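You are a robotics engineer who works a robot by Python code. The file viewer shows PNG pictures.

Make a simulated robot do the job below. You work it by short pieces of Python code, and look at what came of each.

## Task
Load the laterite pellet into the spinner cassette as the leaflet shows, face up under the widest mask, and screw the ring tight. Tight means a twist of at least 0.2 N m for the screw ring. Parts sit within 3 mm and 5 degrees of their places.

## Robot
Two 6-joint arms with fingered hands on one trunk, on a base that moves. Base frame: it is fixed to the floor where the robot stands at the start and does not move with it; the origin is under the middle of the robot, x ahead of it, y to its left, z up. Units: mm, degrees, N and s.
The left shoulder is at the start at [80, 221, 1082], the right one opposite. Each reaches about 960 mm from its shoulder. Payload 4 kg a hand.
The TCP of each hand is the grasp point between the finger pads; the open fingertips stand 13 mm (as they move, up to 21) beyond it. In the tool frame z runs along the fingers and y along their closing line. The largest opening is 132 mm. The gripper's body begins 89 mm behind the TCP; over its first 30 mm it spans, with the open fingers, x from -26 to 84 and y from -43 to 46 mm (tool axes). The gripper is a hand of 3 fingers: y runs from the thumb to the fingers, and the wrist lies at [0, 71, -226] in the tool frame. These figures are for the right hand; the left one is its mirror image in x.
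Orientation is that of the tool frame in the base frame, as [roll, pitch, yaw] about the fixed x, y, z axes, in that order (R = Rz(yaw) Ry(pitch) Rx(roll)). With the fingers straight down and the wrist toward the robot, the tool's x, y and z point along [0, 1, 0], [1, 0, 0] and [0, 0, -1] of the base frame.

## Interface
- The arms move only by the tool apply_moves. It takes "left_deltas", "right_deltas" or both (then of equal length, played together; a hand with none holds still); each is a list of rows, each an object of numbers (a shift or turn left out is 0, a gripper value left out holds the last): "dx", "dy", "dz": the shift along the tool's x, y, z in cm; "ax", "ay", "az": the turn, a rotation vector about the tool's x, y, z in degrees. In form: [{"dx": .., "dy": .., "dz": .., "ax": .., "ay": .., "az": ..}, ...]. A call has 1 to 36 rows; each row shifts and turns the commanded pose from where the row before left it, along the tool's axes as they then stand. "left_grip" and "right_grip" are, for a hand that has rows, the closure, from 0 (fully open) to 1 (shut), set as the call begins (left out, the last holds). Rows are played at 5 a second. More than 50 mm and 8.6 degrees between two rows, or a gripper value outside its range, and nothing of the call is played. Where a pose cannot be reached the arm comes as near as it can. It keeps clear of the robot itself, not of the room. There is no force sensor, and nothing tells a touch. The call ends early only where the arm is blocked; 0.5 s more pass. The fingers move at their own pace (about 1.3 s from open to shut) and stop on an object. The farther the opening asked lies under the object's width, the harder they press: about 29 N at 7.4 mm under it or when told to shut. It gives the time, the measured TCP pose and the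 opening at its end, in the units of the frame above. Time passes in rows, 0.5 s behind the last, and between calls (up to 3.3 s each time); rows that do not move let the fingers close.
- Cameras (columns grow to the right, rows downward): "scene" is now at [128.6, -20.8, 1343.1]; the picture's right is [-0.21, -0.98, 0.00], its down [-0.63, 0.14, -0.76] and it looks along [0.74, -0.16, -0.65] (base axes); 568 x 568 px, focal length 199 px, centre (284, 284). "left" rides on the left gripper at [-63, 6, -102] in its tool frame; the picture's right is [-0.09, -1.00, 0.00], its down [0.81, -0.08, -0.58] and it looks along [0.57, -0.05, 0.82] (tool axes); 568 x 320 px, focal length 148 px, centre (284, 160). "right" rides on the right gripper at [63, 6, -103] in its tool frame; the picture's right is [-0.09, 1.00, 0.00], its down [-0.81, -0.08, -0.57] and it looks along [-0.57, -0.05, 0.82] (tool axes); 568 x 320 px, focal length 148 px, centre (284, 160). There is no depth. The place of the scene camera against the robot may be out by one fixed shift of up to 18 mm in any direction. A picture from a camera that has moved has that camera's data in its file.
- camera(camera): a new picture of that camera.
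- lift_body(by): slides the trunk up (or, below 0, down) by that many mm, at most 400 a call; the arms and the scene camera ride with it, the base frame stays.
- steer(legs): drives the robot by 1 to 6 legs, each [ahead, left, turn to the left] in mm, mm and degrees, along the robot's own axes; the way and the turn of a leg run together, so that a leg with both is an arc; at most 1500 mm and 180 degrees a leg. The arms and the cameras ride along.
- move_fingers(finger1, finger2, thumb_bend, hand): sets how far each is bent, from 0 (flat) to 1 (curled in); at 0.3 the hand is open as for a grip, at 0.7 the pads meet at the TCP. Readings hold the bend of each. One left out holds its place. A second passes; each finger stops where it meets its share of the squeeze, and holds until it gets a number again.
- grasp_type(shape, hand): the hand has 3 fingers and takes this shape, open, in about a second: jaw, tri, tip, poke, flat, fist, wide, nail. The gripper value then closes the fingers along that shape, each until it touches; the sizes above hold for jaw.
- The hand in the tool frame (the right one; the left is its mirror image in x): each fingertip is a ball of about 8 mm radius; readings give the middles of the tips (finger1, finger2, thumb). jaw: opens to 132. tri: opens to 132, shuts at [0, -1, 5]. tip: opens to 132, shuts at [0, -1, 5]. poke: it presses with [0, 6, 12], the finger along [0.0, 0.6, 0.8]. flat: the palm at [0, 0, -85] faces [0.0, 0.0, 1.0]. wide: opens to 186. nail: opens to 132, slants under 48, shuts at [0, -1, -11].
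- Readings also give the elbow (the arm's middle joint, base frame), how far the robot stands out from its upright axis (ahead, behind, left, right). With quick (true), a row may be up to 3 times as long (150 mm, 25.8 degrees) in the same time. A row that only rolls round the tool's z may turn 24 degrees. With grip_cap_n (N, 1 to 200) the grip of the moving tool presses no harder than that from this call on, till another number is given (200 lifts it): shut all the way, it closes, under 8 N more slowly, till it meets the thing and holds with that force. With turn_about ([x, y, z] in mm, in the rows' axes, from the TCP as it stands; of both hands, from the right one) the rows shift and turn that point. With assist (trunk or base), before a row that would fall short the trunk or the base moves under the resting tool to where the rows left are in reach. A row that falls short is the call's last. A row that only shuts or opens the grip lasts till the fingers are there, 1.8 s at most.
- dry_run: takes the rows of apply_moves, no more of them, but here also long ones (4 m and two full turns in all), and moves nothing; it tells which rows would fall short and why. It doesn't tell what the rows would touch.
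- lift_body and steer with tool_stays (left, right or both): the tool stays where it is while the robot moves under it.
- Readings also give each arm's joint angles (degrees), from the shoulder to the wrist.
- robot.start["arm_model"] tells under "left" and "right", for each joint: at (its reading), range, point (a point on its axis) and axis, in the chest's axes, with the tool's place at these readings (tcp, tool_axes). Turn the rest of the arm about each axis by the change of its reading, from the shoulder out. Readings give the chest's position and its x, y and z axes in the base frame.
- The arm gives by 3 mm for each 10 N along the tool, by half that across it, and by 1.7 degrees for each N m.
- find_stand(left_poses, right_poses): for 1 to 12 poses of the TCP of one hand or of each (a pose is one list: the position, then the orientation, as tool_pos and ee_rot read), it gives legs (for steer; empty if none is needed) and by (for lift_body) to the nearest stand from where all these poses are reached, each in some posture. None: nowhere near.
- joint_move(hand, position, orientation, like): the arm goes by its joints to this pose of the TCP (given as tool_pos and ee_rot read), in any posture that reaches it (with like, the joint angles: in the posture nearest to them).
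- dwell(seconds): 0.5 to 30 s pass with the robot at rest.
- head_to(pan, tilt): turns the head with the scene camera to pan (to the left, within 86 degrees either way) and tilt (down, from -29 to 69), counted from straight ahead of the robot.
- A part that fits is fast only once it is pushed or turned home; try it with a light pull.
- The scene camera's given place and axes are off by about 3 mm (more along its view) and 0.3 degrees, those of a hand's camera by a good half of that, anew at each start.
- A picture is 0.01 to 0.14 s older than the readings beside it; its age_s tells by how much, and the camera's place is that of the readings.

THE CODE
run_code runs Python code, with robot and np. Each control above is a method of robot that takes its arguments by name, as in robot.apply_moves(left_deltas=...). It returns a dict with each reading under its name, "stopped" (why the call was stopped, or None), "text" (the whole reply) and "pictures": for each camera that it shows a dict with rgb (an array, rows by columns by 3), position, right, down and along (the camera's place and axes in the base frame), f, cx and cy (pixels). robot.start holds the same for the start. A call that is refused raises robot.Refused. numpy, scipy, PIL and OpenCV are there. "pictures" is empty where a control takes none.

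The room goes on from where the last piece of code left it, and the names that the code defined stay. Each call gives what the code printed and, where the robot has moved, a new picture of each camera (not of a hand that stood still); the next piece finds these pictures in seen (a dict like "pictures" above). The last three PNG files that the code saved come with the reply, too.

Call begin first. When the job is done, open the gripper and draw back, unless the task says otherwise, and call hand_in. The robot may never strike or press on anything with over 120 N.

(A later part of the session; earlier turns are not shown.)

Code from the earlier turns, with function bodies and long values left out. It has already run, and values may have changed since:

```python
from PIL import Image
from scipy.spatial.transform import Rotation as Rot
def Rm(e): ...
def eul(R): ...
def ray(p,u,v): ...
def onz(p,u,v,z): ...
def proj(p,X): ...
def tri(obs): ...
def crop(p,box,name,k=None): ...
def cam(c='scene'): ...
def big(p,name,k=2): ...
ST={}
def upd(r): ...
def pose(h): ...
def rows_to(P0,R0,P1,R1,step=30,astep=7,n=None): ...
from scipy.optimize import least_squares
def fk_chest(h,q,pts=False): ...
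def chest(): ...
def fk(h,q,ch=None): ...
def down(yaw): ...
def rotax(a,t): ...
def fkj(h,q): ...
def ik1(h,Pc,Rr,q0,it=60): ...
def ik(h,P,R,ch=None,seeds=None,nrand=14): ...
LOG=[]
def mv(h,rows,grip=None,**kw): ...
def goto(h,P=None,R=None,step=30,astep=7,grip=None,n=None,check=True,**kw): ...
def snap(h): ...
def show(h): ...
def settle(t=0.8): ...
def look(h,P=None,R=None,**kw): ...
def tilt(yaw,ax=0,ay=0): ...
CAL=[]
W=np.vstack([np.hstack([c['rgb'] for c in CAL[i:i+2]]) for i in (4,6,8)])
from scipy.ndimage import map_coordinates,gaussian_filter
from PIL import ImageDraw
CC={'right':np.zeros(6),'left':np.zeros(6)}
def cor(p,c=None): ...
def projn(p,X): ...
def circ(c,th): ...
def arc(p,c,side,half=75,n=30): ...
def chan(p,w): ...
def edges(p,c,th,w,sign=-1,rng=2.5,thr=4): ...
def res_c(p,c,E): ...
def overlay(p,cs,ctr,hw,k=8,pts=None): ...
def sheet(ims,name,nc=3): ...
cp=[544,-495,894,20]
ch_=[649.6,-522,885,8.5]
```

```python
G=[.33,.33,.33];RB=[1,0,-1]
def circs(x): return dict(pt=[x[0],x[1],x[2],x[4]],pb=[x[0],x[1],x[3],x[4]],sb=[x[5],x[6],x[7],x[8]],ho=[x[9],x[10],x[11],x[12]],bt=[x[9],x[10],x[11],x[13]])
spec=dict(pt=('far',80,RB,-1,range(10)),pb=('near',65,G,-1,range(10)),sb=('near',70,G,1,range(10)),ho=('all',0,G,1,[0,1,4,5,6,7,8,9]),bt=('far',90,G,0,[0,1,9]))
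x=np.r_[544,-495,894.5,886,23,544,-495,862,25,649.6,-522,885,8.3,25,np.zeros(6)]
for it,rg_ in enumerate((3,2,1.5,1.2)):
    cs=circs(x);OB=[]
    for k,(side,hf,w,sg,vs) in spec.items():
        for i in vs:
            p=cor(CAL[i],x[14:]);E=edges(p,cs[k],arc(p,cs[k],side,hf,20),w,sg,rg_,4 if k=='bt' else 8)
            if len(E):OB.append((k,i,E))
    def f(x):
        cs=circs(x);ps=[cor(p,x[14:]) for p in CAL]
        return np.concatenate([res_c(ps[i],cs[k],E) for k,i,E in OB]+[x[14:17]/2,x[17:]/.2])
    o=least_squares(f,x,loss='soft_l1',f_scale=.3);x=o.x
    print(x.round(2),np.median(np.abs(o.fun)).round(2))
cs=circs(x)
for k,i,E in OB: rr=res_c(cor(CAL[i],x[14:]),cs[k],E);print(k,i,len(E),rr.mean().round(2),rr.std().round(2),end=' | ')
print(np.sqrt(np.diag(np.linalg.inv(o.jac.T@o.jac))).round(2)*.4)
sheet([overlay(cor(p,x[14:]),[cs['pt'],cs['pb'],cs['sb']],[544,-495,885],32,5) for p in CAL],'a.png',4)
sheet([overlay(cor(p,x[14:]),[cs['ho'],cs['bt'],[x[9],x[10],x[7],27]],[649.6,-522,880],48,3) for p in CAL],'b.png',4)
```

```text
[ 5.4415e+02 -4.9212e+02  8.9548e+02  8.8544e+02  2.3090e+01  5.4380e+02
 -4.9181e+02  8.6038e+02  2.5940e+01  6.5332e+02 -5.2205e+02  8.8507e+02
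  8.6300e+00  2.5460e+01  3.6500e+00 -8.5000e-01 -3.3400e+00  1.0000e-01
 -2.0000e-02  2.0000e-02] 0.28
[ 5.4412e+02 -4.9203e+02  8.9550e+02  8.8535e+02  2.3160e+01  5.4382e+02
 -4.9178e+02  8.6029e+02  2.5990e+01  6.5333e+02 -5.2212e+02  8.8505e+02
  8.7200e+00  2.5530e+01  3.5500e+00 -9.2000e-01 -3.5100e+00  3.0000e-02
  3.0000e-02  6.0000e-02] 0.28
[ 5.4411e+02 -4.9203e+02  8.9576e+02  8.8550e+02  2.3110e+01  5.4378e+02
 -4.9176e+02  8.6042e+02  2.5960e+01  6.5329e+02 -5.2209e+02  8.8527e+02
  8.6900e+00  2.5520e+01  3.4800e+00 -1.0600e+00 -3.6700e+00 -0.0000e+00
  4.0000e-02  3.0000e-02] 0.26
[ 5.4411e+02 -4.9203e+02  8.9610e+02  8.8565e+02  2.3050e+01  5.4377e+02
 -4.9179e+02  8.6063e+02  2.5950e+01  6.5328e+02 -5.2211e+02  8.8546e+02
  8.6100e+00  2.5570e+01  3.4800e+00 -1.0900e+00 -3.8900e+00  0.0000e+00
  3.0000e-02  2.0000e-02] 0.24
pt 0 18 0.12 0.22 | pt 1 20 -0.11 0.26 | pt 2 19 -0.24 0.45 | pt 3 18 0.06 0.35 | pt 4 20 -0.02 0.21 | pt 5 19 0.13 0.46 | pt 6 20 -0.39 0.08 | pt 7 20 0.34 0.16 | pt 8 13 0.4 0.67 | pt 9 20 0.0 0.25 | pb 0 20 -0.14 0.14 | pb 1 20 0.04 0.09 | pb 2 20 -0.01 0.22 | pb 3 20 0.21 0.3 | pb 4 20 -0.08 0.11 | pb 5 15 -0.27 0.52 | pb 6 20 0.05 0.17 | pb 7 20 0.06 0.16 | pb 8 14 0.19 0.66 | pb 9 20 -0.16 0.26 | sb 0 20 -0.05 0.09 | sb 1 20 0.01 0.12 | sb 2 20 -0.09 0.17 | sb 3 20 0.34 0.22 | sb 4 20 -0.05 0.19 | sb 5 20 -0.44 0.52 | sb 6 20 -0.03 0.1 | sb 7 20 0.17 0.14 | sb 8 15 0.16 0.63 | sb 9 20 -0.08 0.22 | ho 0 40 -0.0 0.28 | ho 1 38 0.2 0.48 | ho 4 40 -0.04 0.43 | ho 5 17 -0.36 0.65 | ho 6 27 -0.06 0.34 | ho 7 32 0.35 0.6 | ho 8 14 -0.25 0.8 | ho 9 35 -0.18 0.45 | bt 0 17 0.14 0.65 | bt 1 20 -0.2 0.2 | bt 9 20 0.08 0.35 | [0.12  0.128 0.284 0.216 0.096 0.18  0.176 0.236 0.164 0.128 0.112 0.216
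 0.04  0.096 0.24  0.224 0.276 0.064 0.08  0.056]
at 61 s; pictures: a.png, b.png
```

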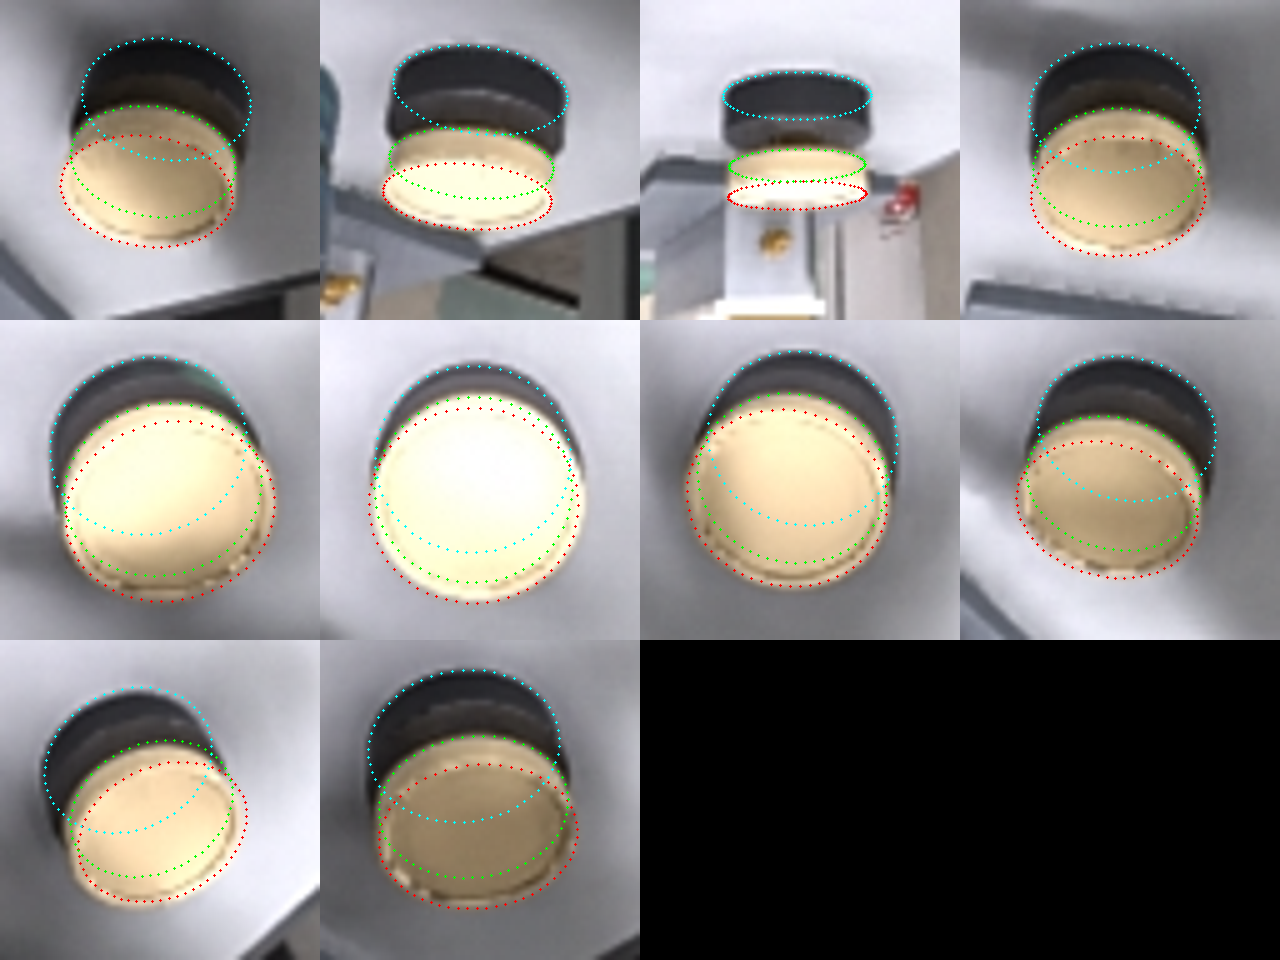

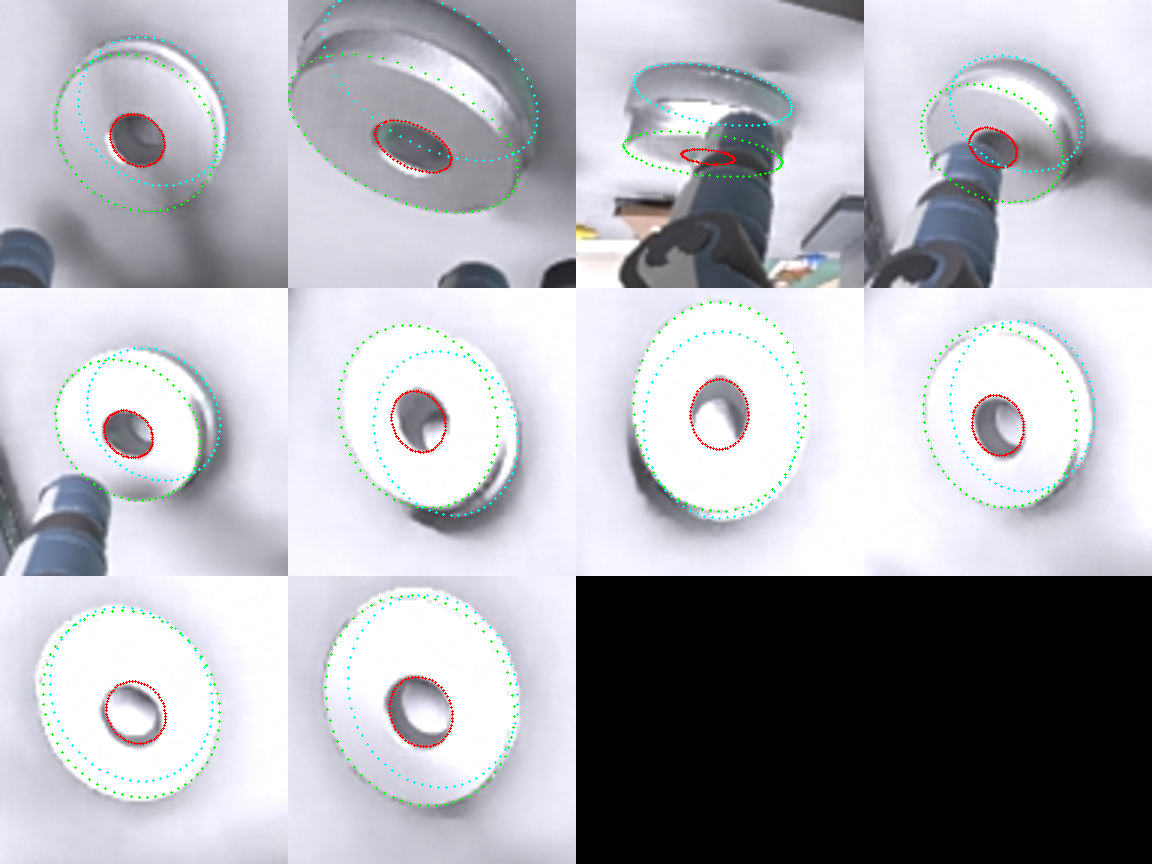

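```python
np.set_printoptions(suppress=True,linewidth=160)
XC=x.copy()
def tips_overlay(p,c,name,box=(170,100,410,200),k=5):
    q=cor(p,c);im=Image.fromarray(p['rgb']).crop(box).resize(((box[2]-box[0])*k,(box[3]-box[1])*k),Image.BICUBIC);d=ImageDraw.Draw(im)
    for t in p['tips']:
        X=p['P']+p['R']@np.array(t);v=X-q['position'];v/=np.linalg.norm(v);a=np.cross(v,[0,0,1]);a/=np.linalg.norm(a);b=np.cross(v,a)
        th=np.linspace(0,6.283,40);U=(projn(q,X+8*(np.outer(np.cos(th),a)+np.outer(np.sin(th),b)))-box[:2])*k
        for a_,b_ in U:d.ellipse((a_-1,b_-1,a_+1,b_+1),fill='red')
    return im
sheet([tips_overlay(CAL[6],np.zeros(6),''),tips_overlay(CAL[6],XC[14:],'')],'a.png',1)
for p in CAL: print((p['R'].T@(p['position']-p['P'])).round(2),(p['R'].T@p['along']).round(4),(p['R'].T@p['right']).round(4),p['age_s'])
```

```text
[  63.      4.57 -102.89] [-0.5741 -0.0514  0.8172] [-0.0895  0.996  -0.0003] 0.048
[  63.12    6.63 -103.21] [-0.5721 -0.0497  0.8187] [-0.0896  0.996  -0.002 ] 0.044
[  63.87    5.79 -101.21] [-0.5733 -0.0524  0.8176] [-0.0909  0.9959 -0.0001] 0.024
[  63.11    5.57 -101.16] [-0.5723 -0.0556  0.8182] [-0.0931  0.9956  0.0027] 0.036
[  62.77    4.26 -102.17] [-0.5713 -0.0524  0.819 ] [-0.0934  0.9956 -0.0014] 0.032
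[  64.53    7.73 -101.25] [-0.5743 -0.0522  0.817 ] [-0.094   0.9956 -0.0024] 0.044
[  63.73    5.32 -102.27] [-0.5734 -0.0541  0.8176] [-0.0931  0.9956  0.0006] 0.023
[  63.08    6.15 -100.88] [-0.575  -0.054   0.8163] [-0.0934  0.9957  0.0001] 0.052
[  61.78    5.77 -103.87] [-0.5721 -0.0518  0.8185] [-0.0926  0.9957 -0.0017] 0.031
[  63.67    5.02 -102.68] [-0.5746 -0.052   0.8167] [-0.0893  0.996   0.0006] 0.044
at 61 s; pictures: a.png
```

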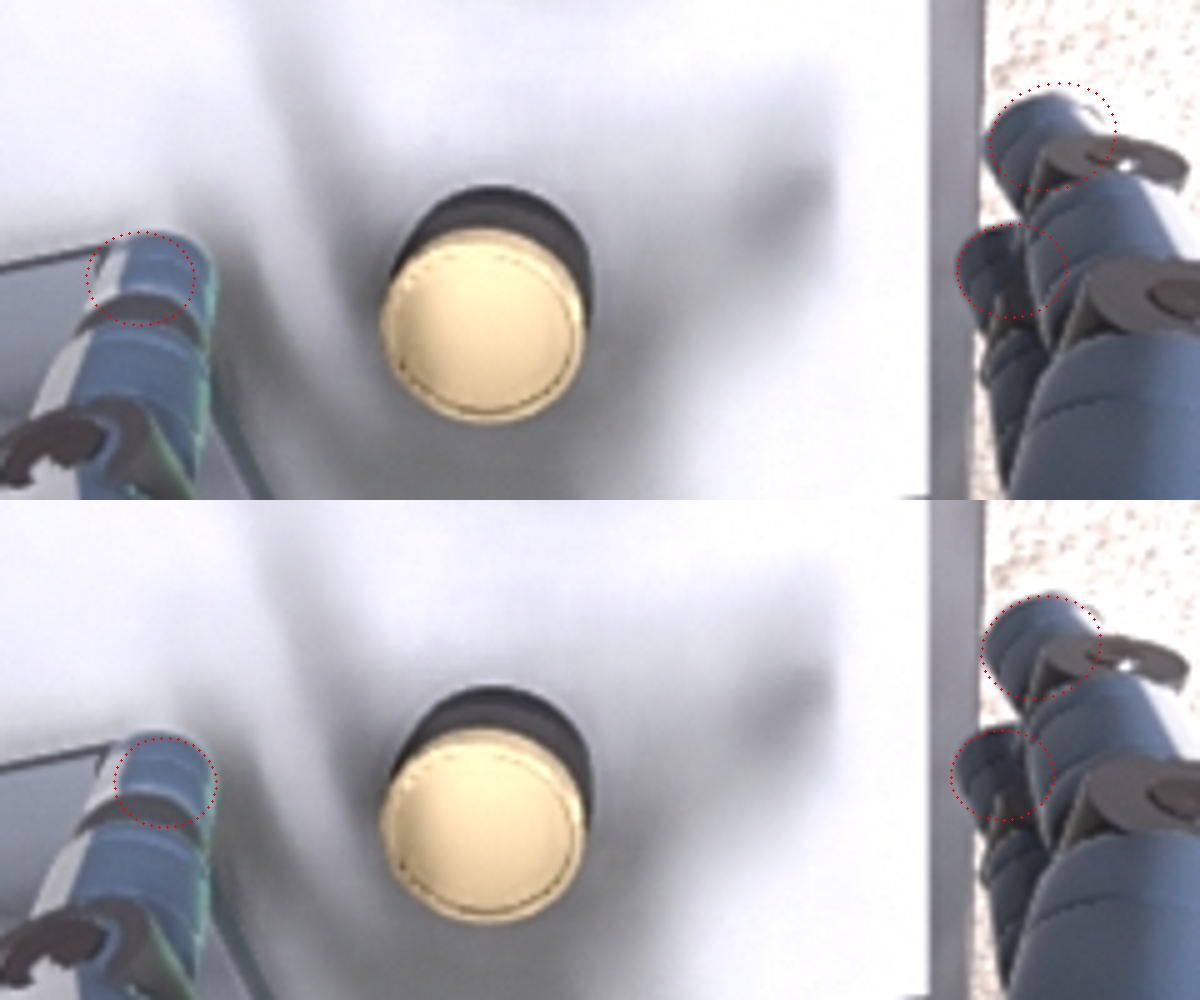

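```python
def meanmount(L):
    t=np.mean([p['R'].T@(p['position']-p['P']) for p in L],0)
    M=np.mean([p['R'].T@np.stack([p['right'],p['down'],p['along']],1) for p in L],0);U,_,V=np.linalg.svd(M);return t,U@V
MOUNT={'right':meanmount(CAL)}
def blend(p,wp,wr):
    t,M=MOUNT[p['h']];q=dict(p)
    q['position']=(1-wp)*np.array(p['position'])+wp*(p['P']+p['R']@t)
    A=(1-wr)*np.stack([p['right'],p['down'],p['along']],1)+wr*p['R']@M;U,_,V=np.linalg.svd(A);A=U@V
    q['right'],q['down'],q['along']=A.T;return q
def fitcal(wp,wr):
    L=[blend(p,wp,wr) for p in CAL];x=XC.copy()
    for rg_ in(2.5,1.8):
        cs=circs(x);OB=[]
        for k,(side,hf,w,sg,vs) in spec.items():
            for i in vs:
                p=cor(L[i],x[14:]);E=edges(p,cs[k],arc(p,cs[k],side,hf,20),w,sg,rg_,4 if k=='bt' else 8)
                if len(E):OB.append((k,i,E))
        def f(x):
            cs=circs(x);ps=[cor(p,x[14:]) for p in L]
            return np.concatenate([res_c(ps[i],cs[k],E) for k,i,E in OB]+[x[14:17]/4,x[17:]/.3])
        o=least_squares(f,x,loss='soft_l1',f_scale=.3);x=o.x
    print(wp,wr,x.round(2),np.median(np.abs(o.fun)).round(3),np.sqrt(np.mean(o.fun**2)).round(3));return x
XS={w:fitcal(*w) for w in((0,0),(1,1),(.5,.5),(1,0),(.75,.75))}
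```

```text
0 0 [ 544.11 -492.    895.51  885.36   23.16  543.8  -491.74  860.28   26.    653.31 -522.12  885.1     8.72   25.53    3.46   -0.95   -3.57    0.02    0.06
    0.07] 0.27 0.563
1 1 [ 544.74 -490.97  892.6   883.21   23.67  544.81 -491.18  858.38   26.38  655.16 -522.2   883.57    8.64   25.15    4.29   -4.15   -3.17   -0.91    0.27
    0.2 ] 0.452 0.675
0.5 0.5 [ 544.21 -491.54  894.18  884.74   23.46  544.11 -491.46  859.75   26.15  653.63 -522.1   884.3     8.71   25.38    3.5    -1.69   -2.94   -0.17    0.09
    0.15] 0.305 0.543
1 0 [ 544.19 -491.25  893.2   883.69   23.68  544.55 -491.49  858.8    26.16  654.81 -522.16  884.08    8.66   25.36    4.11   -2.8    -3.91   -0.47    0.34
    0.08] 0.462 0.674
0.75 0.75 [ 544.5  -491.26  893.28  883.92   23.56  544.52 -491.36  859.03   26.19  654.21 -522.18  883.7     8.7    25.27    3.83   -2.62   -2.71   -0.47    0.15
    0.22] 0.378 0.597
at 61 s; pictures: none, as the robot has not moved
```

```python
XC=fitcal(.35,.35);CC['right']=XC[14:].copy()
def V(p): return cor(blend(p,.35,.35))
goto('right',[570,-520,975],down(-35));settle()
Z=dict(dx=0,dy=0,dz=0,ax=0,ay=0,az=0)
def grip(h,g,n=1,**kw):
    r=mv(h,[dict(Z) for _ in range(n)],g,**kw);return r
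TIP={};ims=[]
for sh in('jaw','tri','tip','nail'):
    upd(robot.grasp_type(shape=sh,hand='right'));TIP[sh]=[]
    for g in(0.3,.45,.55,.65,.75):
        r=grip('right',g);TIP[sh].append((g,r['right_finger_gap'],r['right_fingertips']));print(sh,g,r['right_finger_gap'],r['right_fingertips'],r['right_bend'])
        if g in(.55,.75): ims.append(Image.fromarray(cam('right')['rgb']).crop((170,90,410,290)).resize((480,400),Image.BICUBIC))
sheet(ims,'a.png',4)
upd(robot.grasp_type(shape='jaw',hand='right'))
```

```text
0.35 0.35 [ 544.09 -491.69  894.71  885.09   23.38  543.95 -491.55  860.08   26.1   653.43 -522.06  884.69    8.72   25.47    3.38   -1.42   -3.25   -0.07    0.09
    0.08] 0.299 0.534
jaw 0.3 86.4 [[12.3, 51.6, 6.2], [-12.2, 50.8, 6.0], [1.0, -49.7, 4.7]] [0.44, 0.44, 0.44]
jaw 0.45 71.5 [[12.4, 43.4, 5.0], [-11.9, 42.8, 4.8], [-0.2, -44.9, 3.8]] [0.48, 0.49, 0.48]
jaw 0.55 59.0 [[12.3, 37.3, 4.9], [-12.4, 36.9, 6.1], [0.3, -39.2, 3.9]] [0.52, 0.52, 0.52]
jaw 0.65 38.7 [[11.1, 25.8, 4.8], [-12.1, 26.2, 5.0], [0.9, -25.0, 2.8]] [0.59, 0.59, 0.59]
jaw 0.75 30.9 [[12.1, 23.5, 4.9], [-11.7, 23.4, 4.7], [0.3, -25.1, 4.1]] [0.6, 0.6, 0.61]
tri 0.3 91.6 [[12.2, 54.6, 4.8], [-12.2, 52.5, 5.0], [0.9, -55.1, 4.4]] [0.42, 0.42, 0.42]
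tri 0.45 71.3 [[12.6, 43.2, 5.1], [-12.5, 43.0, 3.8], [0.0, -45.3, 3.5]] [0.49, 0.49, 0.49]
tri 0.55 59.5 [[12.6, 38.2, 5.0], [-12.8, 38.0, 4.9], [-0.8, -39.0, 4.3]] [0.52, 0.52, 0.52]
tri 0.65 44.5 [[11.7, 30.3, 5.6], [-11.8, 29.7, 6.0], [-0.3, -30.8, 3.1]] [0.56, 0.56, 0.56]
tri 0.75 31.3 [[12.8, 20.7, 3.5], [-11.6, 20.8, 3.3], [-0.2, -21.5, 3.0]] [0.62, 0.62, 0.61]
tip 0.3 91.0 [[12.4, 54.1, 5.0], [-12.1, 54.5, 5.0], [-0.1, -55.2, 4.4]] [0.42, 0.42, 0.42]
tip 0.45 71.4 [[12.4, 45.5, 5.0], [-11.4, 44.0, 4.6], [0.1, -45.3, 4.2]] [0.48, 0.48, 0.48]
tip 0.55 59.0 [[12.0, 36.9, 4.7], [-12.2, 36.8, 4.8], [-0.7, -39.2, 2.9]] [0.52, 0.53, 0.52]
tip 0.65 45.5 [[12.2, 30.9, 5.0], [-12.2, 30.6, 4.8], [-0.7, -31.0, 3.6]] [0.56, 0.56, 0.56]
tip 0.75 33.5 [[11.7, 24.4, 4.8], [-11.8, 25.4, 6.2], [-0.2, -25.6, 4.4]] [0.6, 0.6, 0.59]
nail 0.3 91.8 [[12.5, 52.6, 4.9], [-11.8, 54.1, 5.1], [-0.2, -53.9, 4.4]] [0.42, 0.42, 0.42]
nail 0.45 72.2 [[12.2, 43.3, 6.0], [-11.4, 43.5, 4.9], [0.4, -44.6, 3.9]] [0.48, 0.48, 0.48]
nail 0.55 59.8 [[11.2, 36.7, -3.2], [-11.7, 35.9, -2.9], [-0.2, -36.5, -4.0]] [0.55, 0.54, 0.48]
nail 0.65 45.2 [[11.5, 31.1, -11.1], [-11.6, 30.9, -11.1], [0.2, -32.0, -12.1]] [0.6, 0.6, 0.48]
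nail 0.75 32.6 [[11.9, 24.2, -11.3], [-11.8, 23.9, -11.0], [0.5, -24.5, -11.5]] [0.65, 0.65, 0.48]
at 93 s; pictures: scene, right, a.png
```

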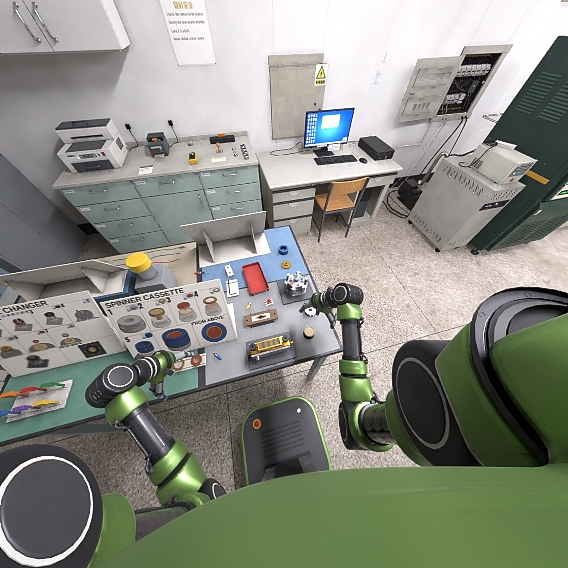

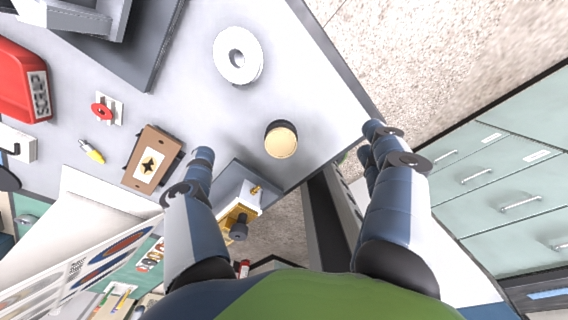

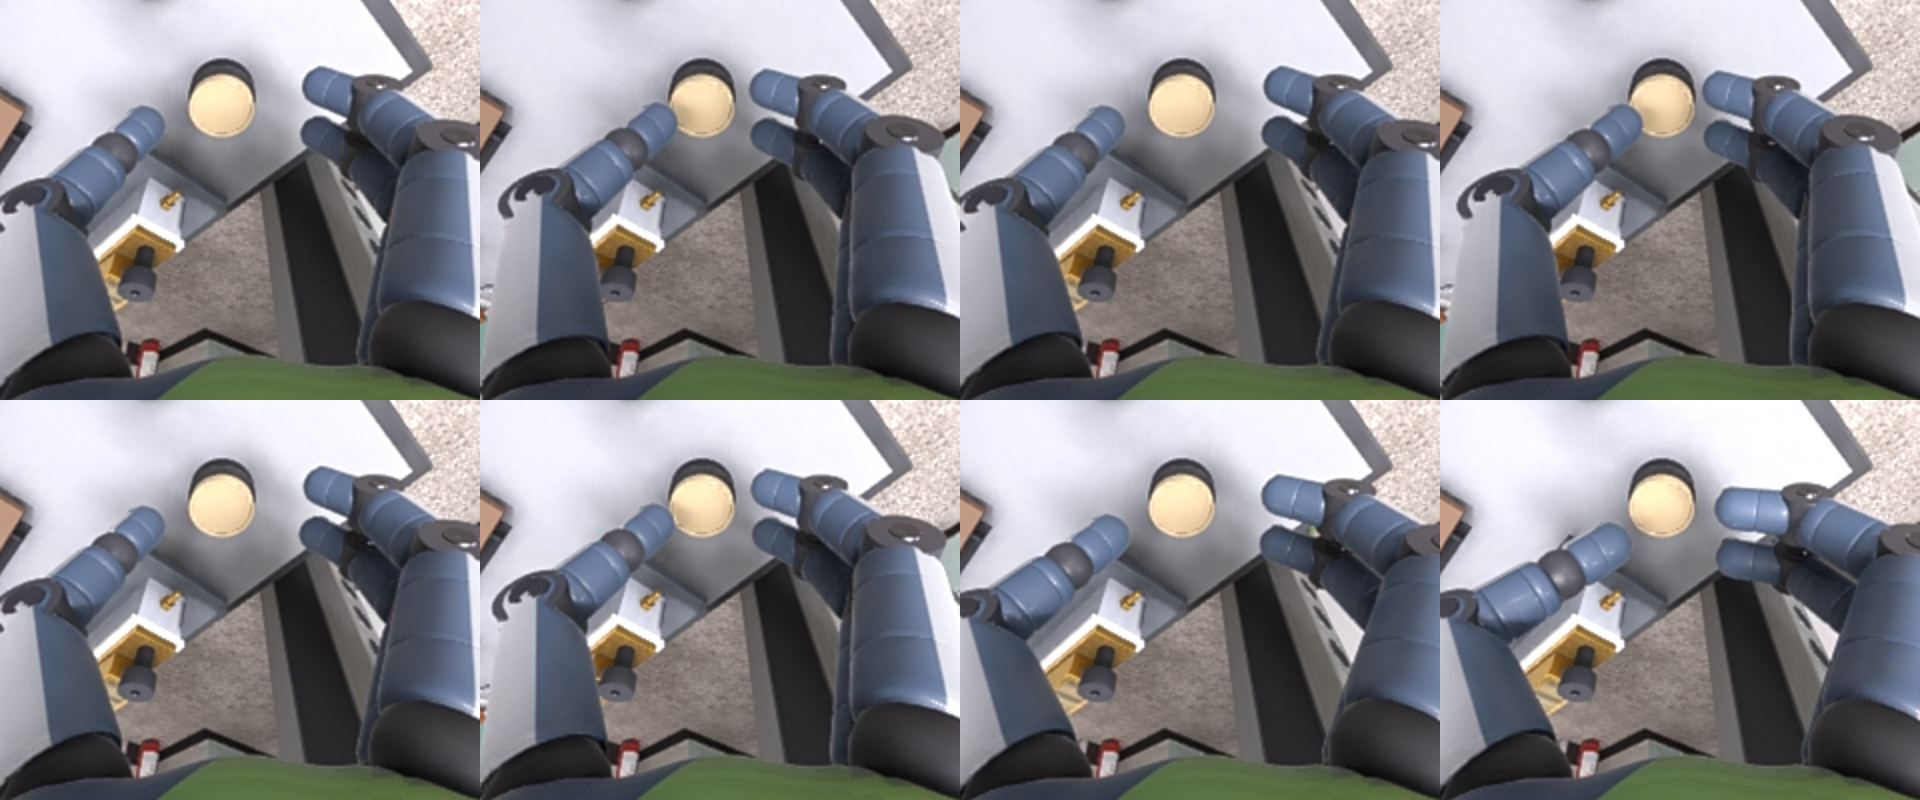

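```python
CMD={};ERR={'left':[],'right':[]}
def sync(h): CMD[h]=pose(h);ERR[h]=[]
def note_err(h):
    P,R=pose(h);ERR[h].append(np.r_[P-CMD[h][0],Rot.from_matrix(R@CMD[h][1].T).as_rotvec(degrees=True)])
def resync(h,n=6):
    e=np.mean(ERR[h][-n:],0);CMD[h]=(CMD[h][0]+e[:3],Rot.from_rotvec(e[3:],degrees=True).as_matrix()@CMD[h][1]);ERR[h]=[x-e for x in ERR[h]];print('resync',e.round(2))
def go(h,P=None,R=None,d=None,step=25,astep=6,n=None,check=True,wait=0.8,quiet=False,**kw):
    P0,R0=CMD[h]
    P=(P0+(0 if d is None else np.array(d,float))) if P is None else np.array(P,float);R=R0 if R is None else R
    rows=rows_to(P0,R0,P,R,step,astep,n)
    if check:
        t=robot.dry_run(**{h+'_deltas':rows[:36]})['text']
        if 'short' in t: raise Exception(t)
    for i in range(0,len(rows),36):
        r=mv(h,rows[i:i+36],**kw)
        if r['stopped']: sync(h);raise Exception(r['stopped'])
    CMD[h]=(P,R)
    if wait:
        settle(wait);note_err(h)
        if not quiet: print(h,P.round(1),'err',ERR[h][-1].round(2),'gap',ST[h+'_finger_gap'],'q',np.round(ST[h+'_joint angles']).tolist())
    return r
settle();sync('right')
grip('right',.45,3)
PL=np.array([544.1,-491.7,894.7]);BA=np.array([653.4,-522.1,884.7]);ZT=860
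R35=down(-35);yv=R35[:,1]
go('right',np.r_[PL[:2]-.7*yv[:2],950],R35)
go('right',d=[0,0,-20]);p1=snap('right')
go('right',d=[0,0,-12]);p2=snap('right')
resync('right')
def fitc(views,c0,specs,free=(0,1),rngs=(3,1.5,1.2),verbose=True):
    # specs: (dz,r or None,side,half,w,sign)
    c=np.array(c0,float);free=list(free)
    def mk(c,s): return [c[0],c[1],c[2]+s[0],c[3] if s[1] is None else s[1]]
    for rg_ in rngs:
        OB=[(p,s,edges(p,mk(c,s),arc(p,mk(c,s),s[2],s[3],24),s[4],s[5],rg_,s[6] if len(s)>6 else 6)) for p in views for s in specs]
        OB=[o for o in OB if len(o[2])]
        def f(x):
            cc=c.copy();cc[free]=x;return np.concatenate([res_c(p,mk(cc,s),E) for p,s,E in OB])
        o=least_squares(f,c[free],loss='soft_l1',f_scale=.3);c[free]=o.x
    if verbose: print('fit',c.round(2),'n',len(o.fun),'med',np.median(np.abs(o.fun)).round(2))
    return c
SP_PL=[(0,None,'far',80,RB,-1),(-9.8,None,'near',60,G,-1)]
for p in(p1,p2):c=fitc([V(p)],[*PL,23.3],SP_PL)
overlay(V(p2),[c],PL,70,7).save('a.png')
```

```text
right [ 544.5 -491.1  950. ] err [-0.3   1.33  0.7   0.39 -0.15  0.2 ] gap 72.2 q [11.0, -14.0, 0.0, 117.0, 35.0, -82.0, 122.0]
right [ 544.5 -491.1  930. ] err [ 0.4   2.03 -0.7   0.39 -0.15  0.2 ] gap 72.2 q [11.0, -14.0, 0.0, 114.0, 35.0, -79.0, 120.0]
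right [ 544.5 -491.1  918. ] err [-0.1   2.63  0.8   0.39 -0.15  0.2 ] gap 72.2 q [11.0, -14.0, 0.0, 112.0, 35.0, -77.0, 119.0]
resync [-0.    1.99  0.27  0.39 -0.15  0.2 ]
fit [ 544.64 -490.98  894.7    23.3 ] n 47 med 0.11
fit [ 544.51 -491.94  894.7    23.3 ] n 48 med 0.1
at 100 s; pictures: scene, right, a.png
```

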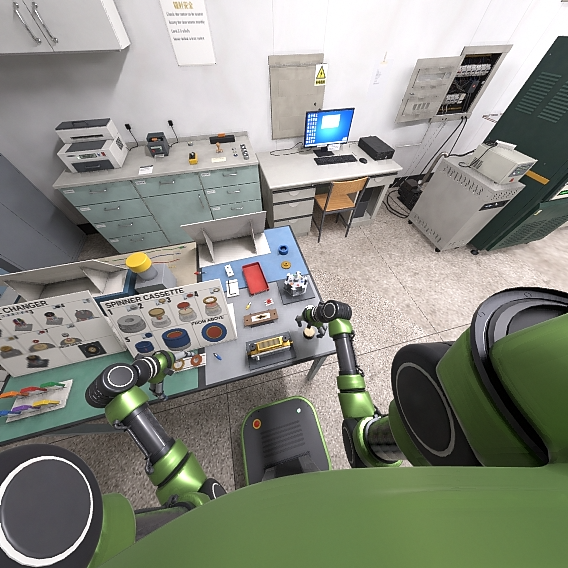

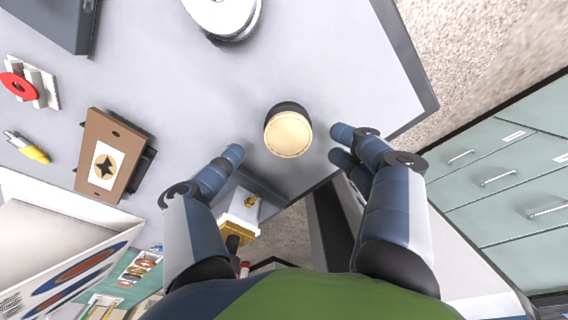

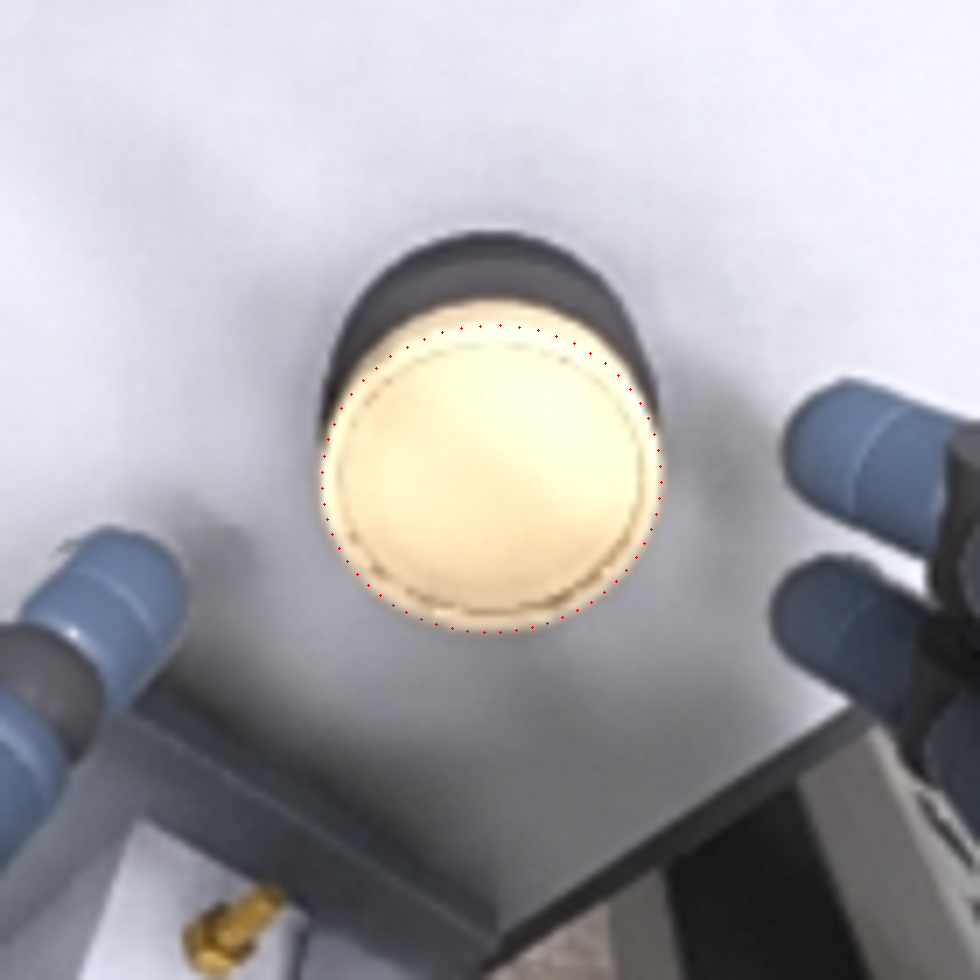

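```python
def VC(p,PR=None):
    # view placed by the commanded pose and the fixed mount (no reading noise)
    P,R=PR if PR is not None else p['cmd'];q=dict(p);q['P']=P;q['R']=R;return cor(blend(q,1,1))
_snap=snap
def snap(h):
    p=_snap(h);p['cmd']=CMD.get(h);return p
go('right',np.r_[PL[:2]-.7*yv[:2],896],R35,step=8)
p=snap('right')
c=fitc([V(p)],[*PL,23.3],SP_PL);c=fitc([VC(p)],[*PL,23.3],SP_PL);c2=fitc([VC(p)],[*PL,23.3],SP_PL,free=(0,1,2))
print('in tool',R35.T@(c[:3]-CMD['right'][0]),ST['right_fingertips'])
overlay(VC(p),[c],PL,70,7).save('a.png')
```

```text
right [ 544.5 -491.1  896. ] err [-1.1  -0.97  0.5  -0.08  0.06  0.2 ] gap 72.2 q [11.0, -14.0, 0.0, 108.0, 35.0, -74.0, 116.0]
fit [ 544.36 -491.38  894.7    23.3 ] n 48 med 0.1
fit [ 544.83 -490.98  894.7    23.3 ] n 48 med 0.11
fit [ 545.08 -491.18  895.34   23.3 ] n 48 med 0.1
in tool [ 0.18295569 -0.30395345  1.3       ] [[12.1, 44.0, 5.1], [-11.7, 44.1, 5.4], [0.8, -45.8, 4.5]]
at 102 s; pictures: scene, right, a.png
```

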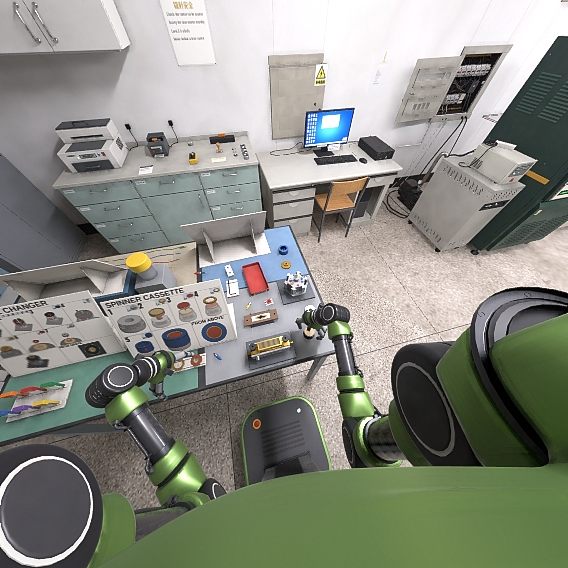

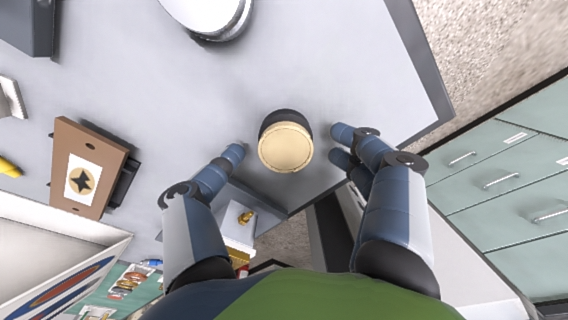

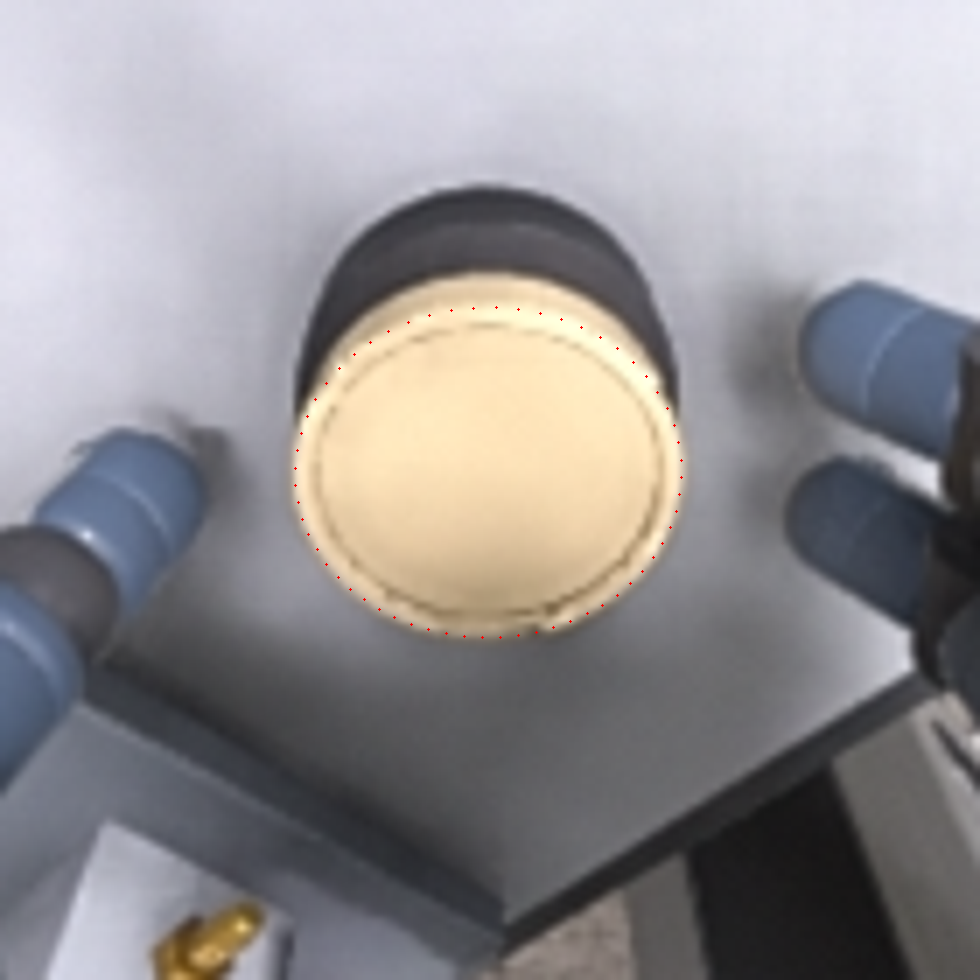

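```python
r=grip('right',1,1,grip_cap_n=7);r=grip('right',1,5);print(r['right_finger_gap'],r['right_fingertips'])
p=snap('right');c=fitc([VC(p)],[*PL,23.3],SP_PL,free=(0,1,2));print('in tool',R35.T@(c[:3]-CMD['right'][0]))
i1=overlay(VC(p),[c],PL,60,5)
go('right',d=[0,0,10],step=3)
p=snap('right');c=fitc([VC(p)],[*(c[:3]+[0,0,10]),23.3],SP_PL[:1],free=(0,1));print('in tool',R35.T@(c[:3]-CMD['right'][0]))
sheet([i1,overlay(VC(p),[c],c[:3],60,5)],'a.png',2)
```

```text
39.9 [[11.6, 27.3, 5.0], [-13.1, 27.9, 4.3], [-0.7, -28.6, 3.8]]
fit [ 544.   -492.84  896.41   23.3 ] n 48 med 0.1
in tool [ 0.57183648  1.69264338 -0.40519747]
right [ 544.5 -491.1  906. ] err [-0.4  -0.47 -0.9  -0.08  0.06  0.2 ] gap 39.9 q [11.0, -14.0, 0.0, 110.0, 35.0, -76.0, 117.0]
fit [ 543.98 -492.83  906.41   23.3 ] n 24 med 0.1
in tool [ 0.54957745  1.69737624 -0.40519747]
at 107 s; pictures: scene, right, a.png
```

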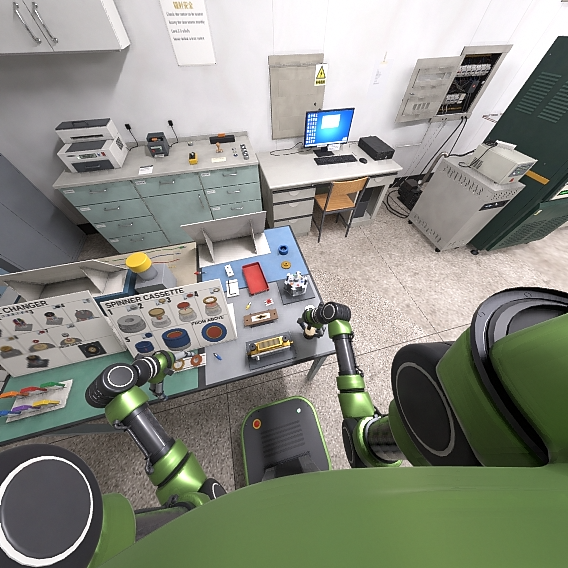

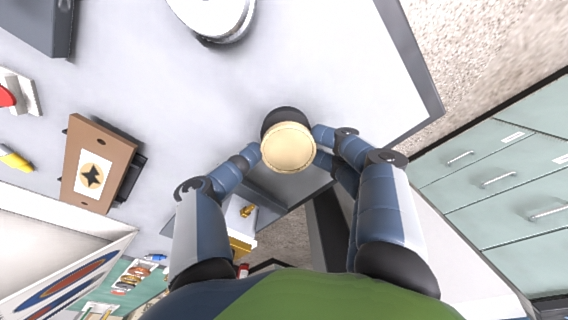

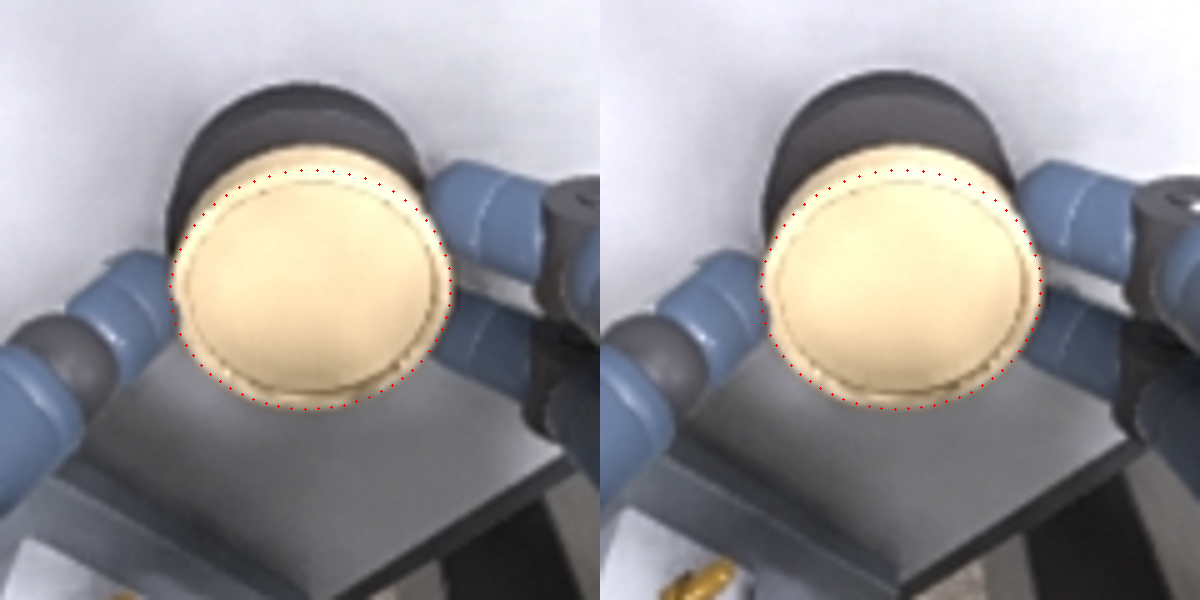

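```python
go('right',d=[0,0,25],step=5);go('right',d=[0,0,20],step=10)
p=snap('right')
def circ(c,th):
    L=np.stack([c[3]*np.cos(th),c[3]*np.sin(th),0*th],-1)
    if len(c)>4:
        Rr=Rot.from_rotvec([c[4],c[5],0],degrees=True).as_matrix();L=(L+[0,0,c[6] if len(c)>6 else 0])@Rr.T
    return L+np.array(c[:3])
def edges(p,c,th,w,sign=-1,rng=2.5,thr=4):
    I=chan(p,w);U=projn(p,circ(c,th));T=projn(p,circ(c,th+.01))-U;N=np.stack([T[:,1],-T[:,0]],1);N/=np.linalg.norm(N,axis=1)[:,None]
    c2=list(c);c2[3]+=.1;O=projn(p,circ(c2,th))-U;N*=np.sign((N*O).sum(1))[:,None]
    s=np.arange(-rng-1,rng+1.01,.1);out=[]
    for u,nn,t in zip(U,N,th):
        pts=u+s[:,None]*nn;v=map_coordinates(I,[pts[:,1]-.5,pts[:,0]-.5],order=3,prefilter=False,mode='nearest')
        g=np.gradient(v,.1)
        if sign=='dark': g=np.gradient(g,.1)
        else: g=np.abs(g) if sign==0 else g*sign
        g[:10]=-1e9;g[-10:]=-1e9;i=g.argmax()
        if g[i]>thr and 10<i<len(s)-11: out.append((t,*pts[i],*nn))
    return np.array(out).reshape(-1,5)
def fitt(views,c0,specs,free=(0,1,2,4,5),rngs=(2,1.2,1.0),verbose=True):
    c=np.zeros(6);c[:len(c0)]=c0;free=list(free)
    def mk(c,s): return [c[0],c[1],c[2],c[3] if s[1] is None else s[1],c[4],c[5],s[0]]
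    for rg_ in rngs:
        OB=[(p,s,edges(p,mk(c,s),arc(p,mk(c,s),s[2],s[3],30),s[4],s[5],rg_,s[6] if len(s)>6 else 6)) for p in views for s in specs]
        OB=[o for o in OB if len(o[2])]
        def f(x):
            cc=c.copy();cc[free]=x;return np.concatenate([res_c(p,mk(cc,s),E) for p,s,E in OB])
        o=least_squares(f,c[free],loss='soft_l1',f_scale=.2);c[free]=o.x
    if verbose: print('fit',c.round(2),'n',[len(o[2]) for o in OB],'med',np.median(np.abs(o.fun)).round(2))
    return c
SPT=[(0,None,'far',80,RB,-1),(-9.8,None,'near',60,G,-1),(-.5,20.7,'all',0,[0,.5,.5],'dark',3)]
pre=LOG[-4];a=fitt([VC(pre)],[544.9,-491,895,23.3],SPT)
for q in LOG[-3:]:
    b=fitt([VC(q)],[544,-492.8,q['cmd'][0][2]+.4,23.3],SPT if q is not p else [SPT[0],(-9.8,None,'near',60,RB,-1),SPT[2]])
overlay(VC(p),[b],b[:3],70,7).save('a.png')
```

```text
right [ 544.5 -491.1  931. ] err [-0.2  -0.67 -0.8  -0.08  0.06  0.1 ] gap 39.9 q [11.0, -14.0, 0.0, 114.0, 34.0, -79.0, 120.0]
right [ 544.5 -491.1  951. ] err [-0.1  -1.17  0.2  -0.08  0.06  0.1 ] gap 39.9 q [11.0, -14.0, 0.0, 117.0, 34.0, -82.0, 122.0]
fit [ 545.04 -491.03  894.84   23.3    -0.58    0.63] n [30, 30, 60] med 0.18
fit [ 543.74 -492.75  895.32   23.3     1.14    0.97] n [30, 30, 60] med 0.19
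fit [ 543.78 -492.85  905.48   23.3     1.25    0.78] n [30, 30, 60] med 0.19
fit [ 543.88 -492.99  950.65   23.3     0.84    0.84] n [30, 30, 60] med 0.25
at 111 s; pictures: scene, right, a.png
```

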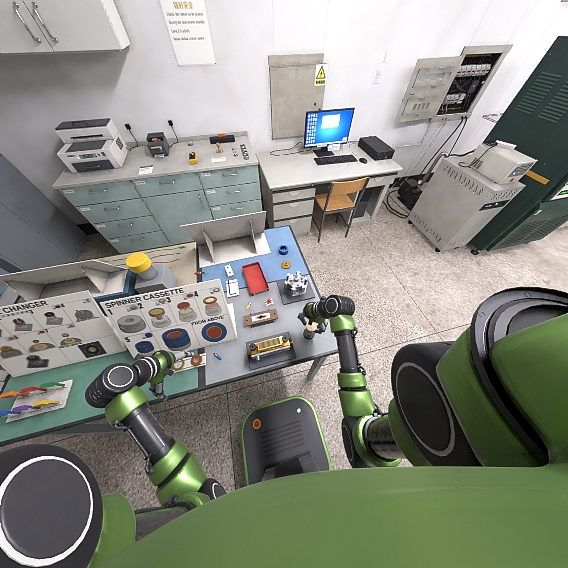

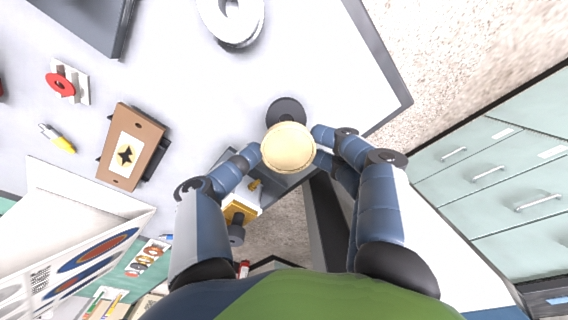

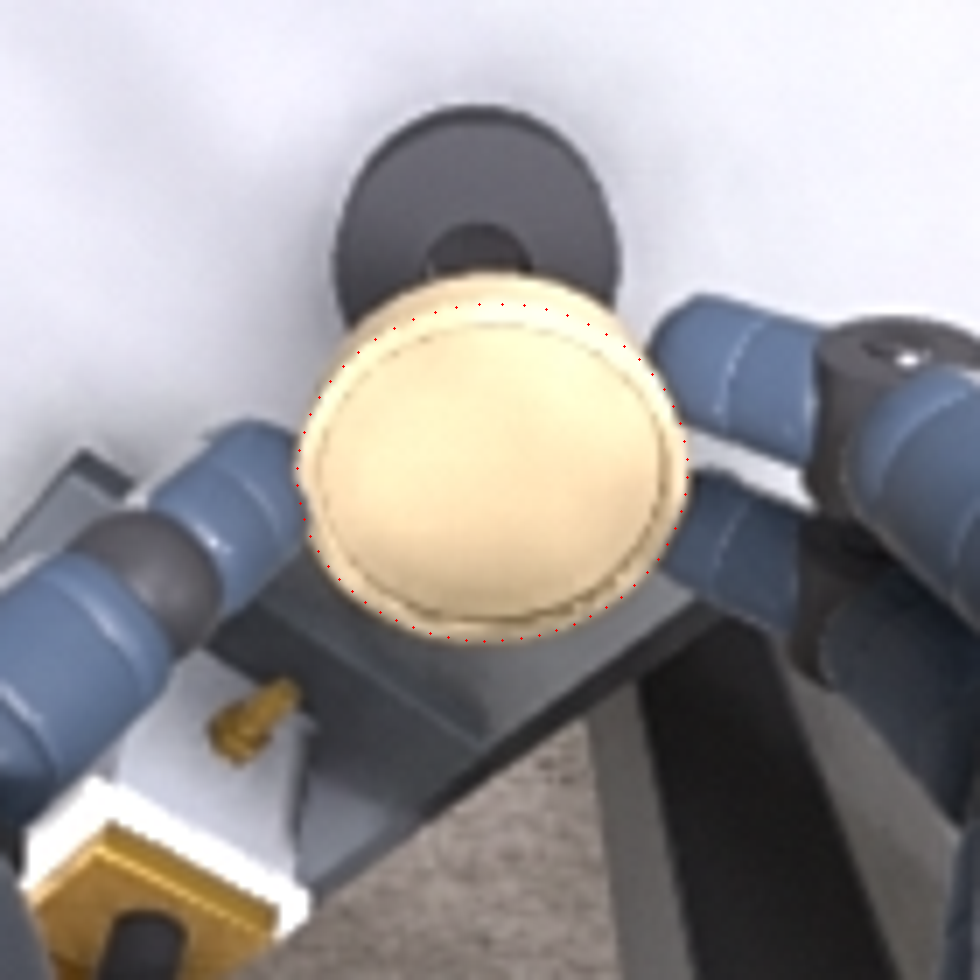

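```python
xv=R35[:,0]
vs=[]
for off,z in((45,950),(45,935),(32,935)):
    go('right',np.r_[BA[:2]-off*xv[:2],z],R35,step=15);vs.append(snap('right'))
SP_BA=[(0,8.7,'all',0,G,1,8),(0,25.45,'far',90,G,0,4)]
ims=[]
for p in vs:
    c=fitc([VC(p)],[*BA,8.7],SP_BA[:1]);ims.append(overlay(VC(p),[c,[*c[:3],25.45],[c[0],c[1],ZT,27]],BA,45,6))
sheet(ims,'a.png',3)
```

```text
right [ 616.5 -496.3  950. ] err [-1.24 -0.11 -0.6  -0.08  0.06  0.1 ] gap 38.7 q [11.0, -3.0, 0.0, 107.0, 34.0, -82.0, 122.0]
right [ 616.5 -496.3  935. ] err [ 0.26  0.69 -2.6  -0.08  0.06  0.1 ] gap 38.7 q [11.0, -3.0, 0.0, 104.0, 34.0, -80.0, 121.0]
right [ 627.2 -503.7  935. ] err [ 0.11 -0.65 -0.8  -0.    0.    0.1 ] gap 38.8 q [12.0, -2.0, 0.0, 102.0, 35.0, -81.0, 120.0]
fit [ 653.05 -521.81  884.7     8.7 ] n 48 med 0.21
fit [ 652.69 -521.92  884.7     8.7 ] n 48 med 0.29
fit [ 652.25 -521.36  884.7     8.7 ] n 48 med 0.2
at 116 s; pictures: scene, right, a.png
```

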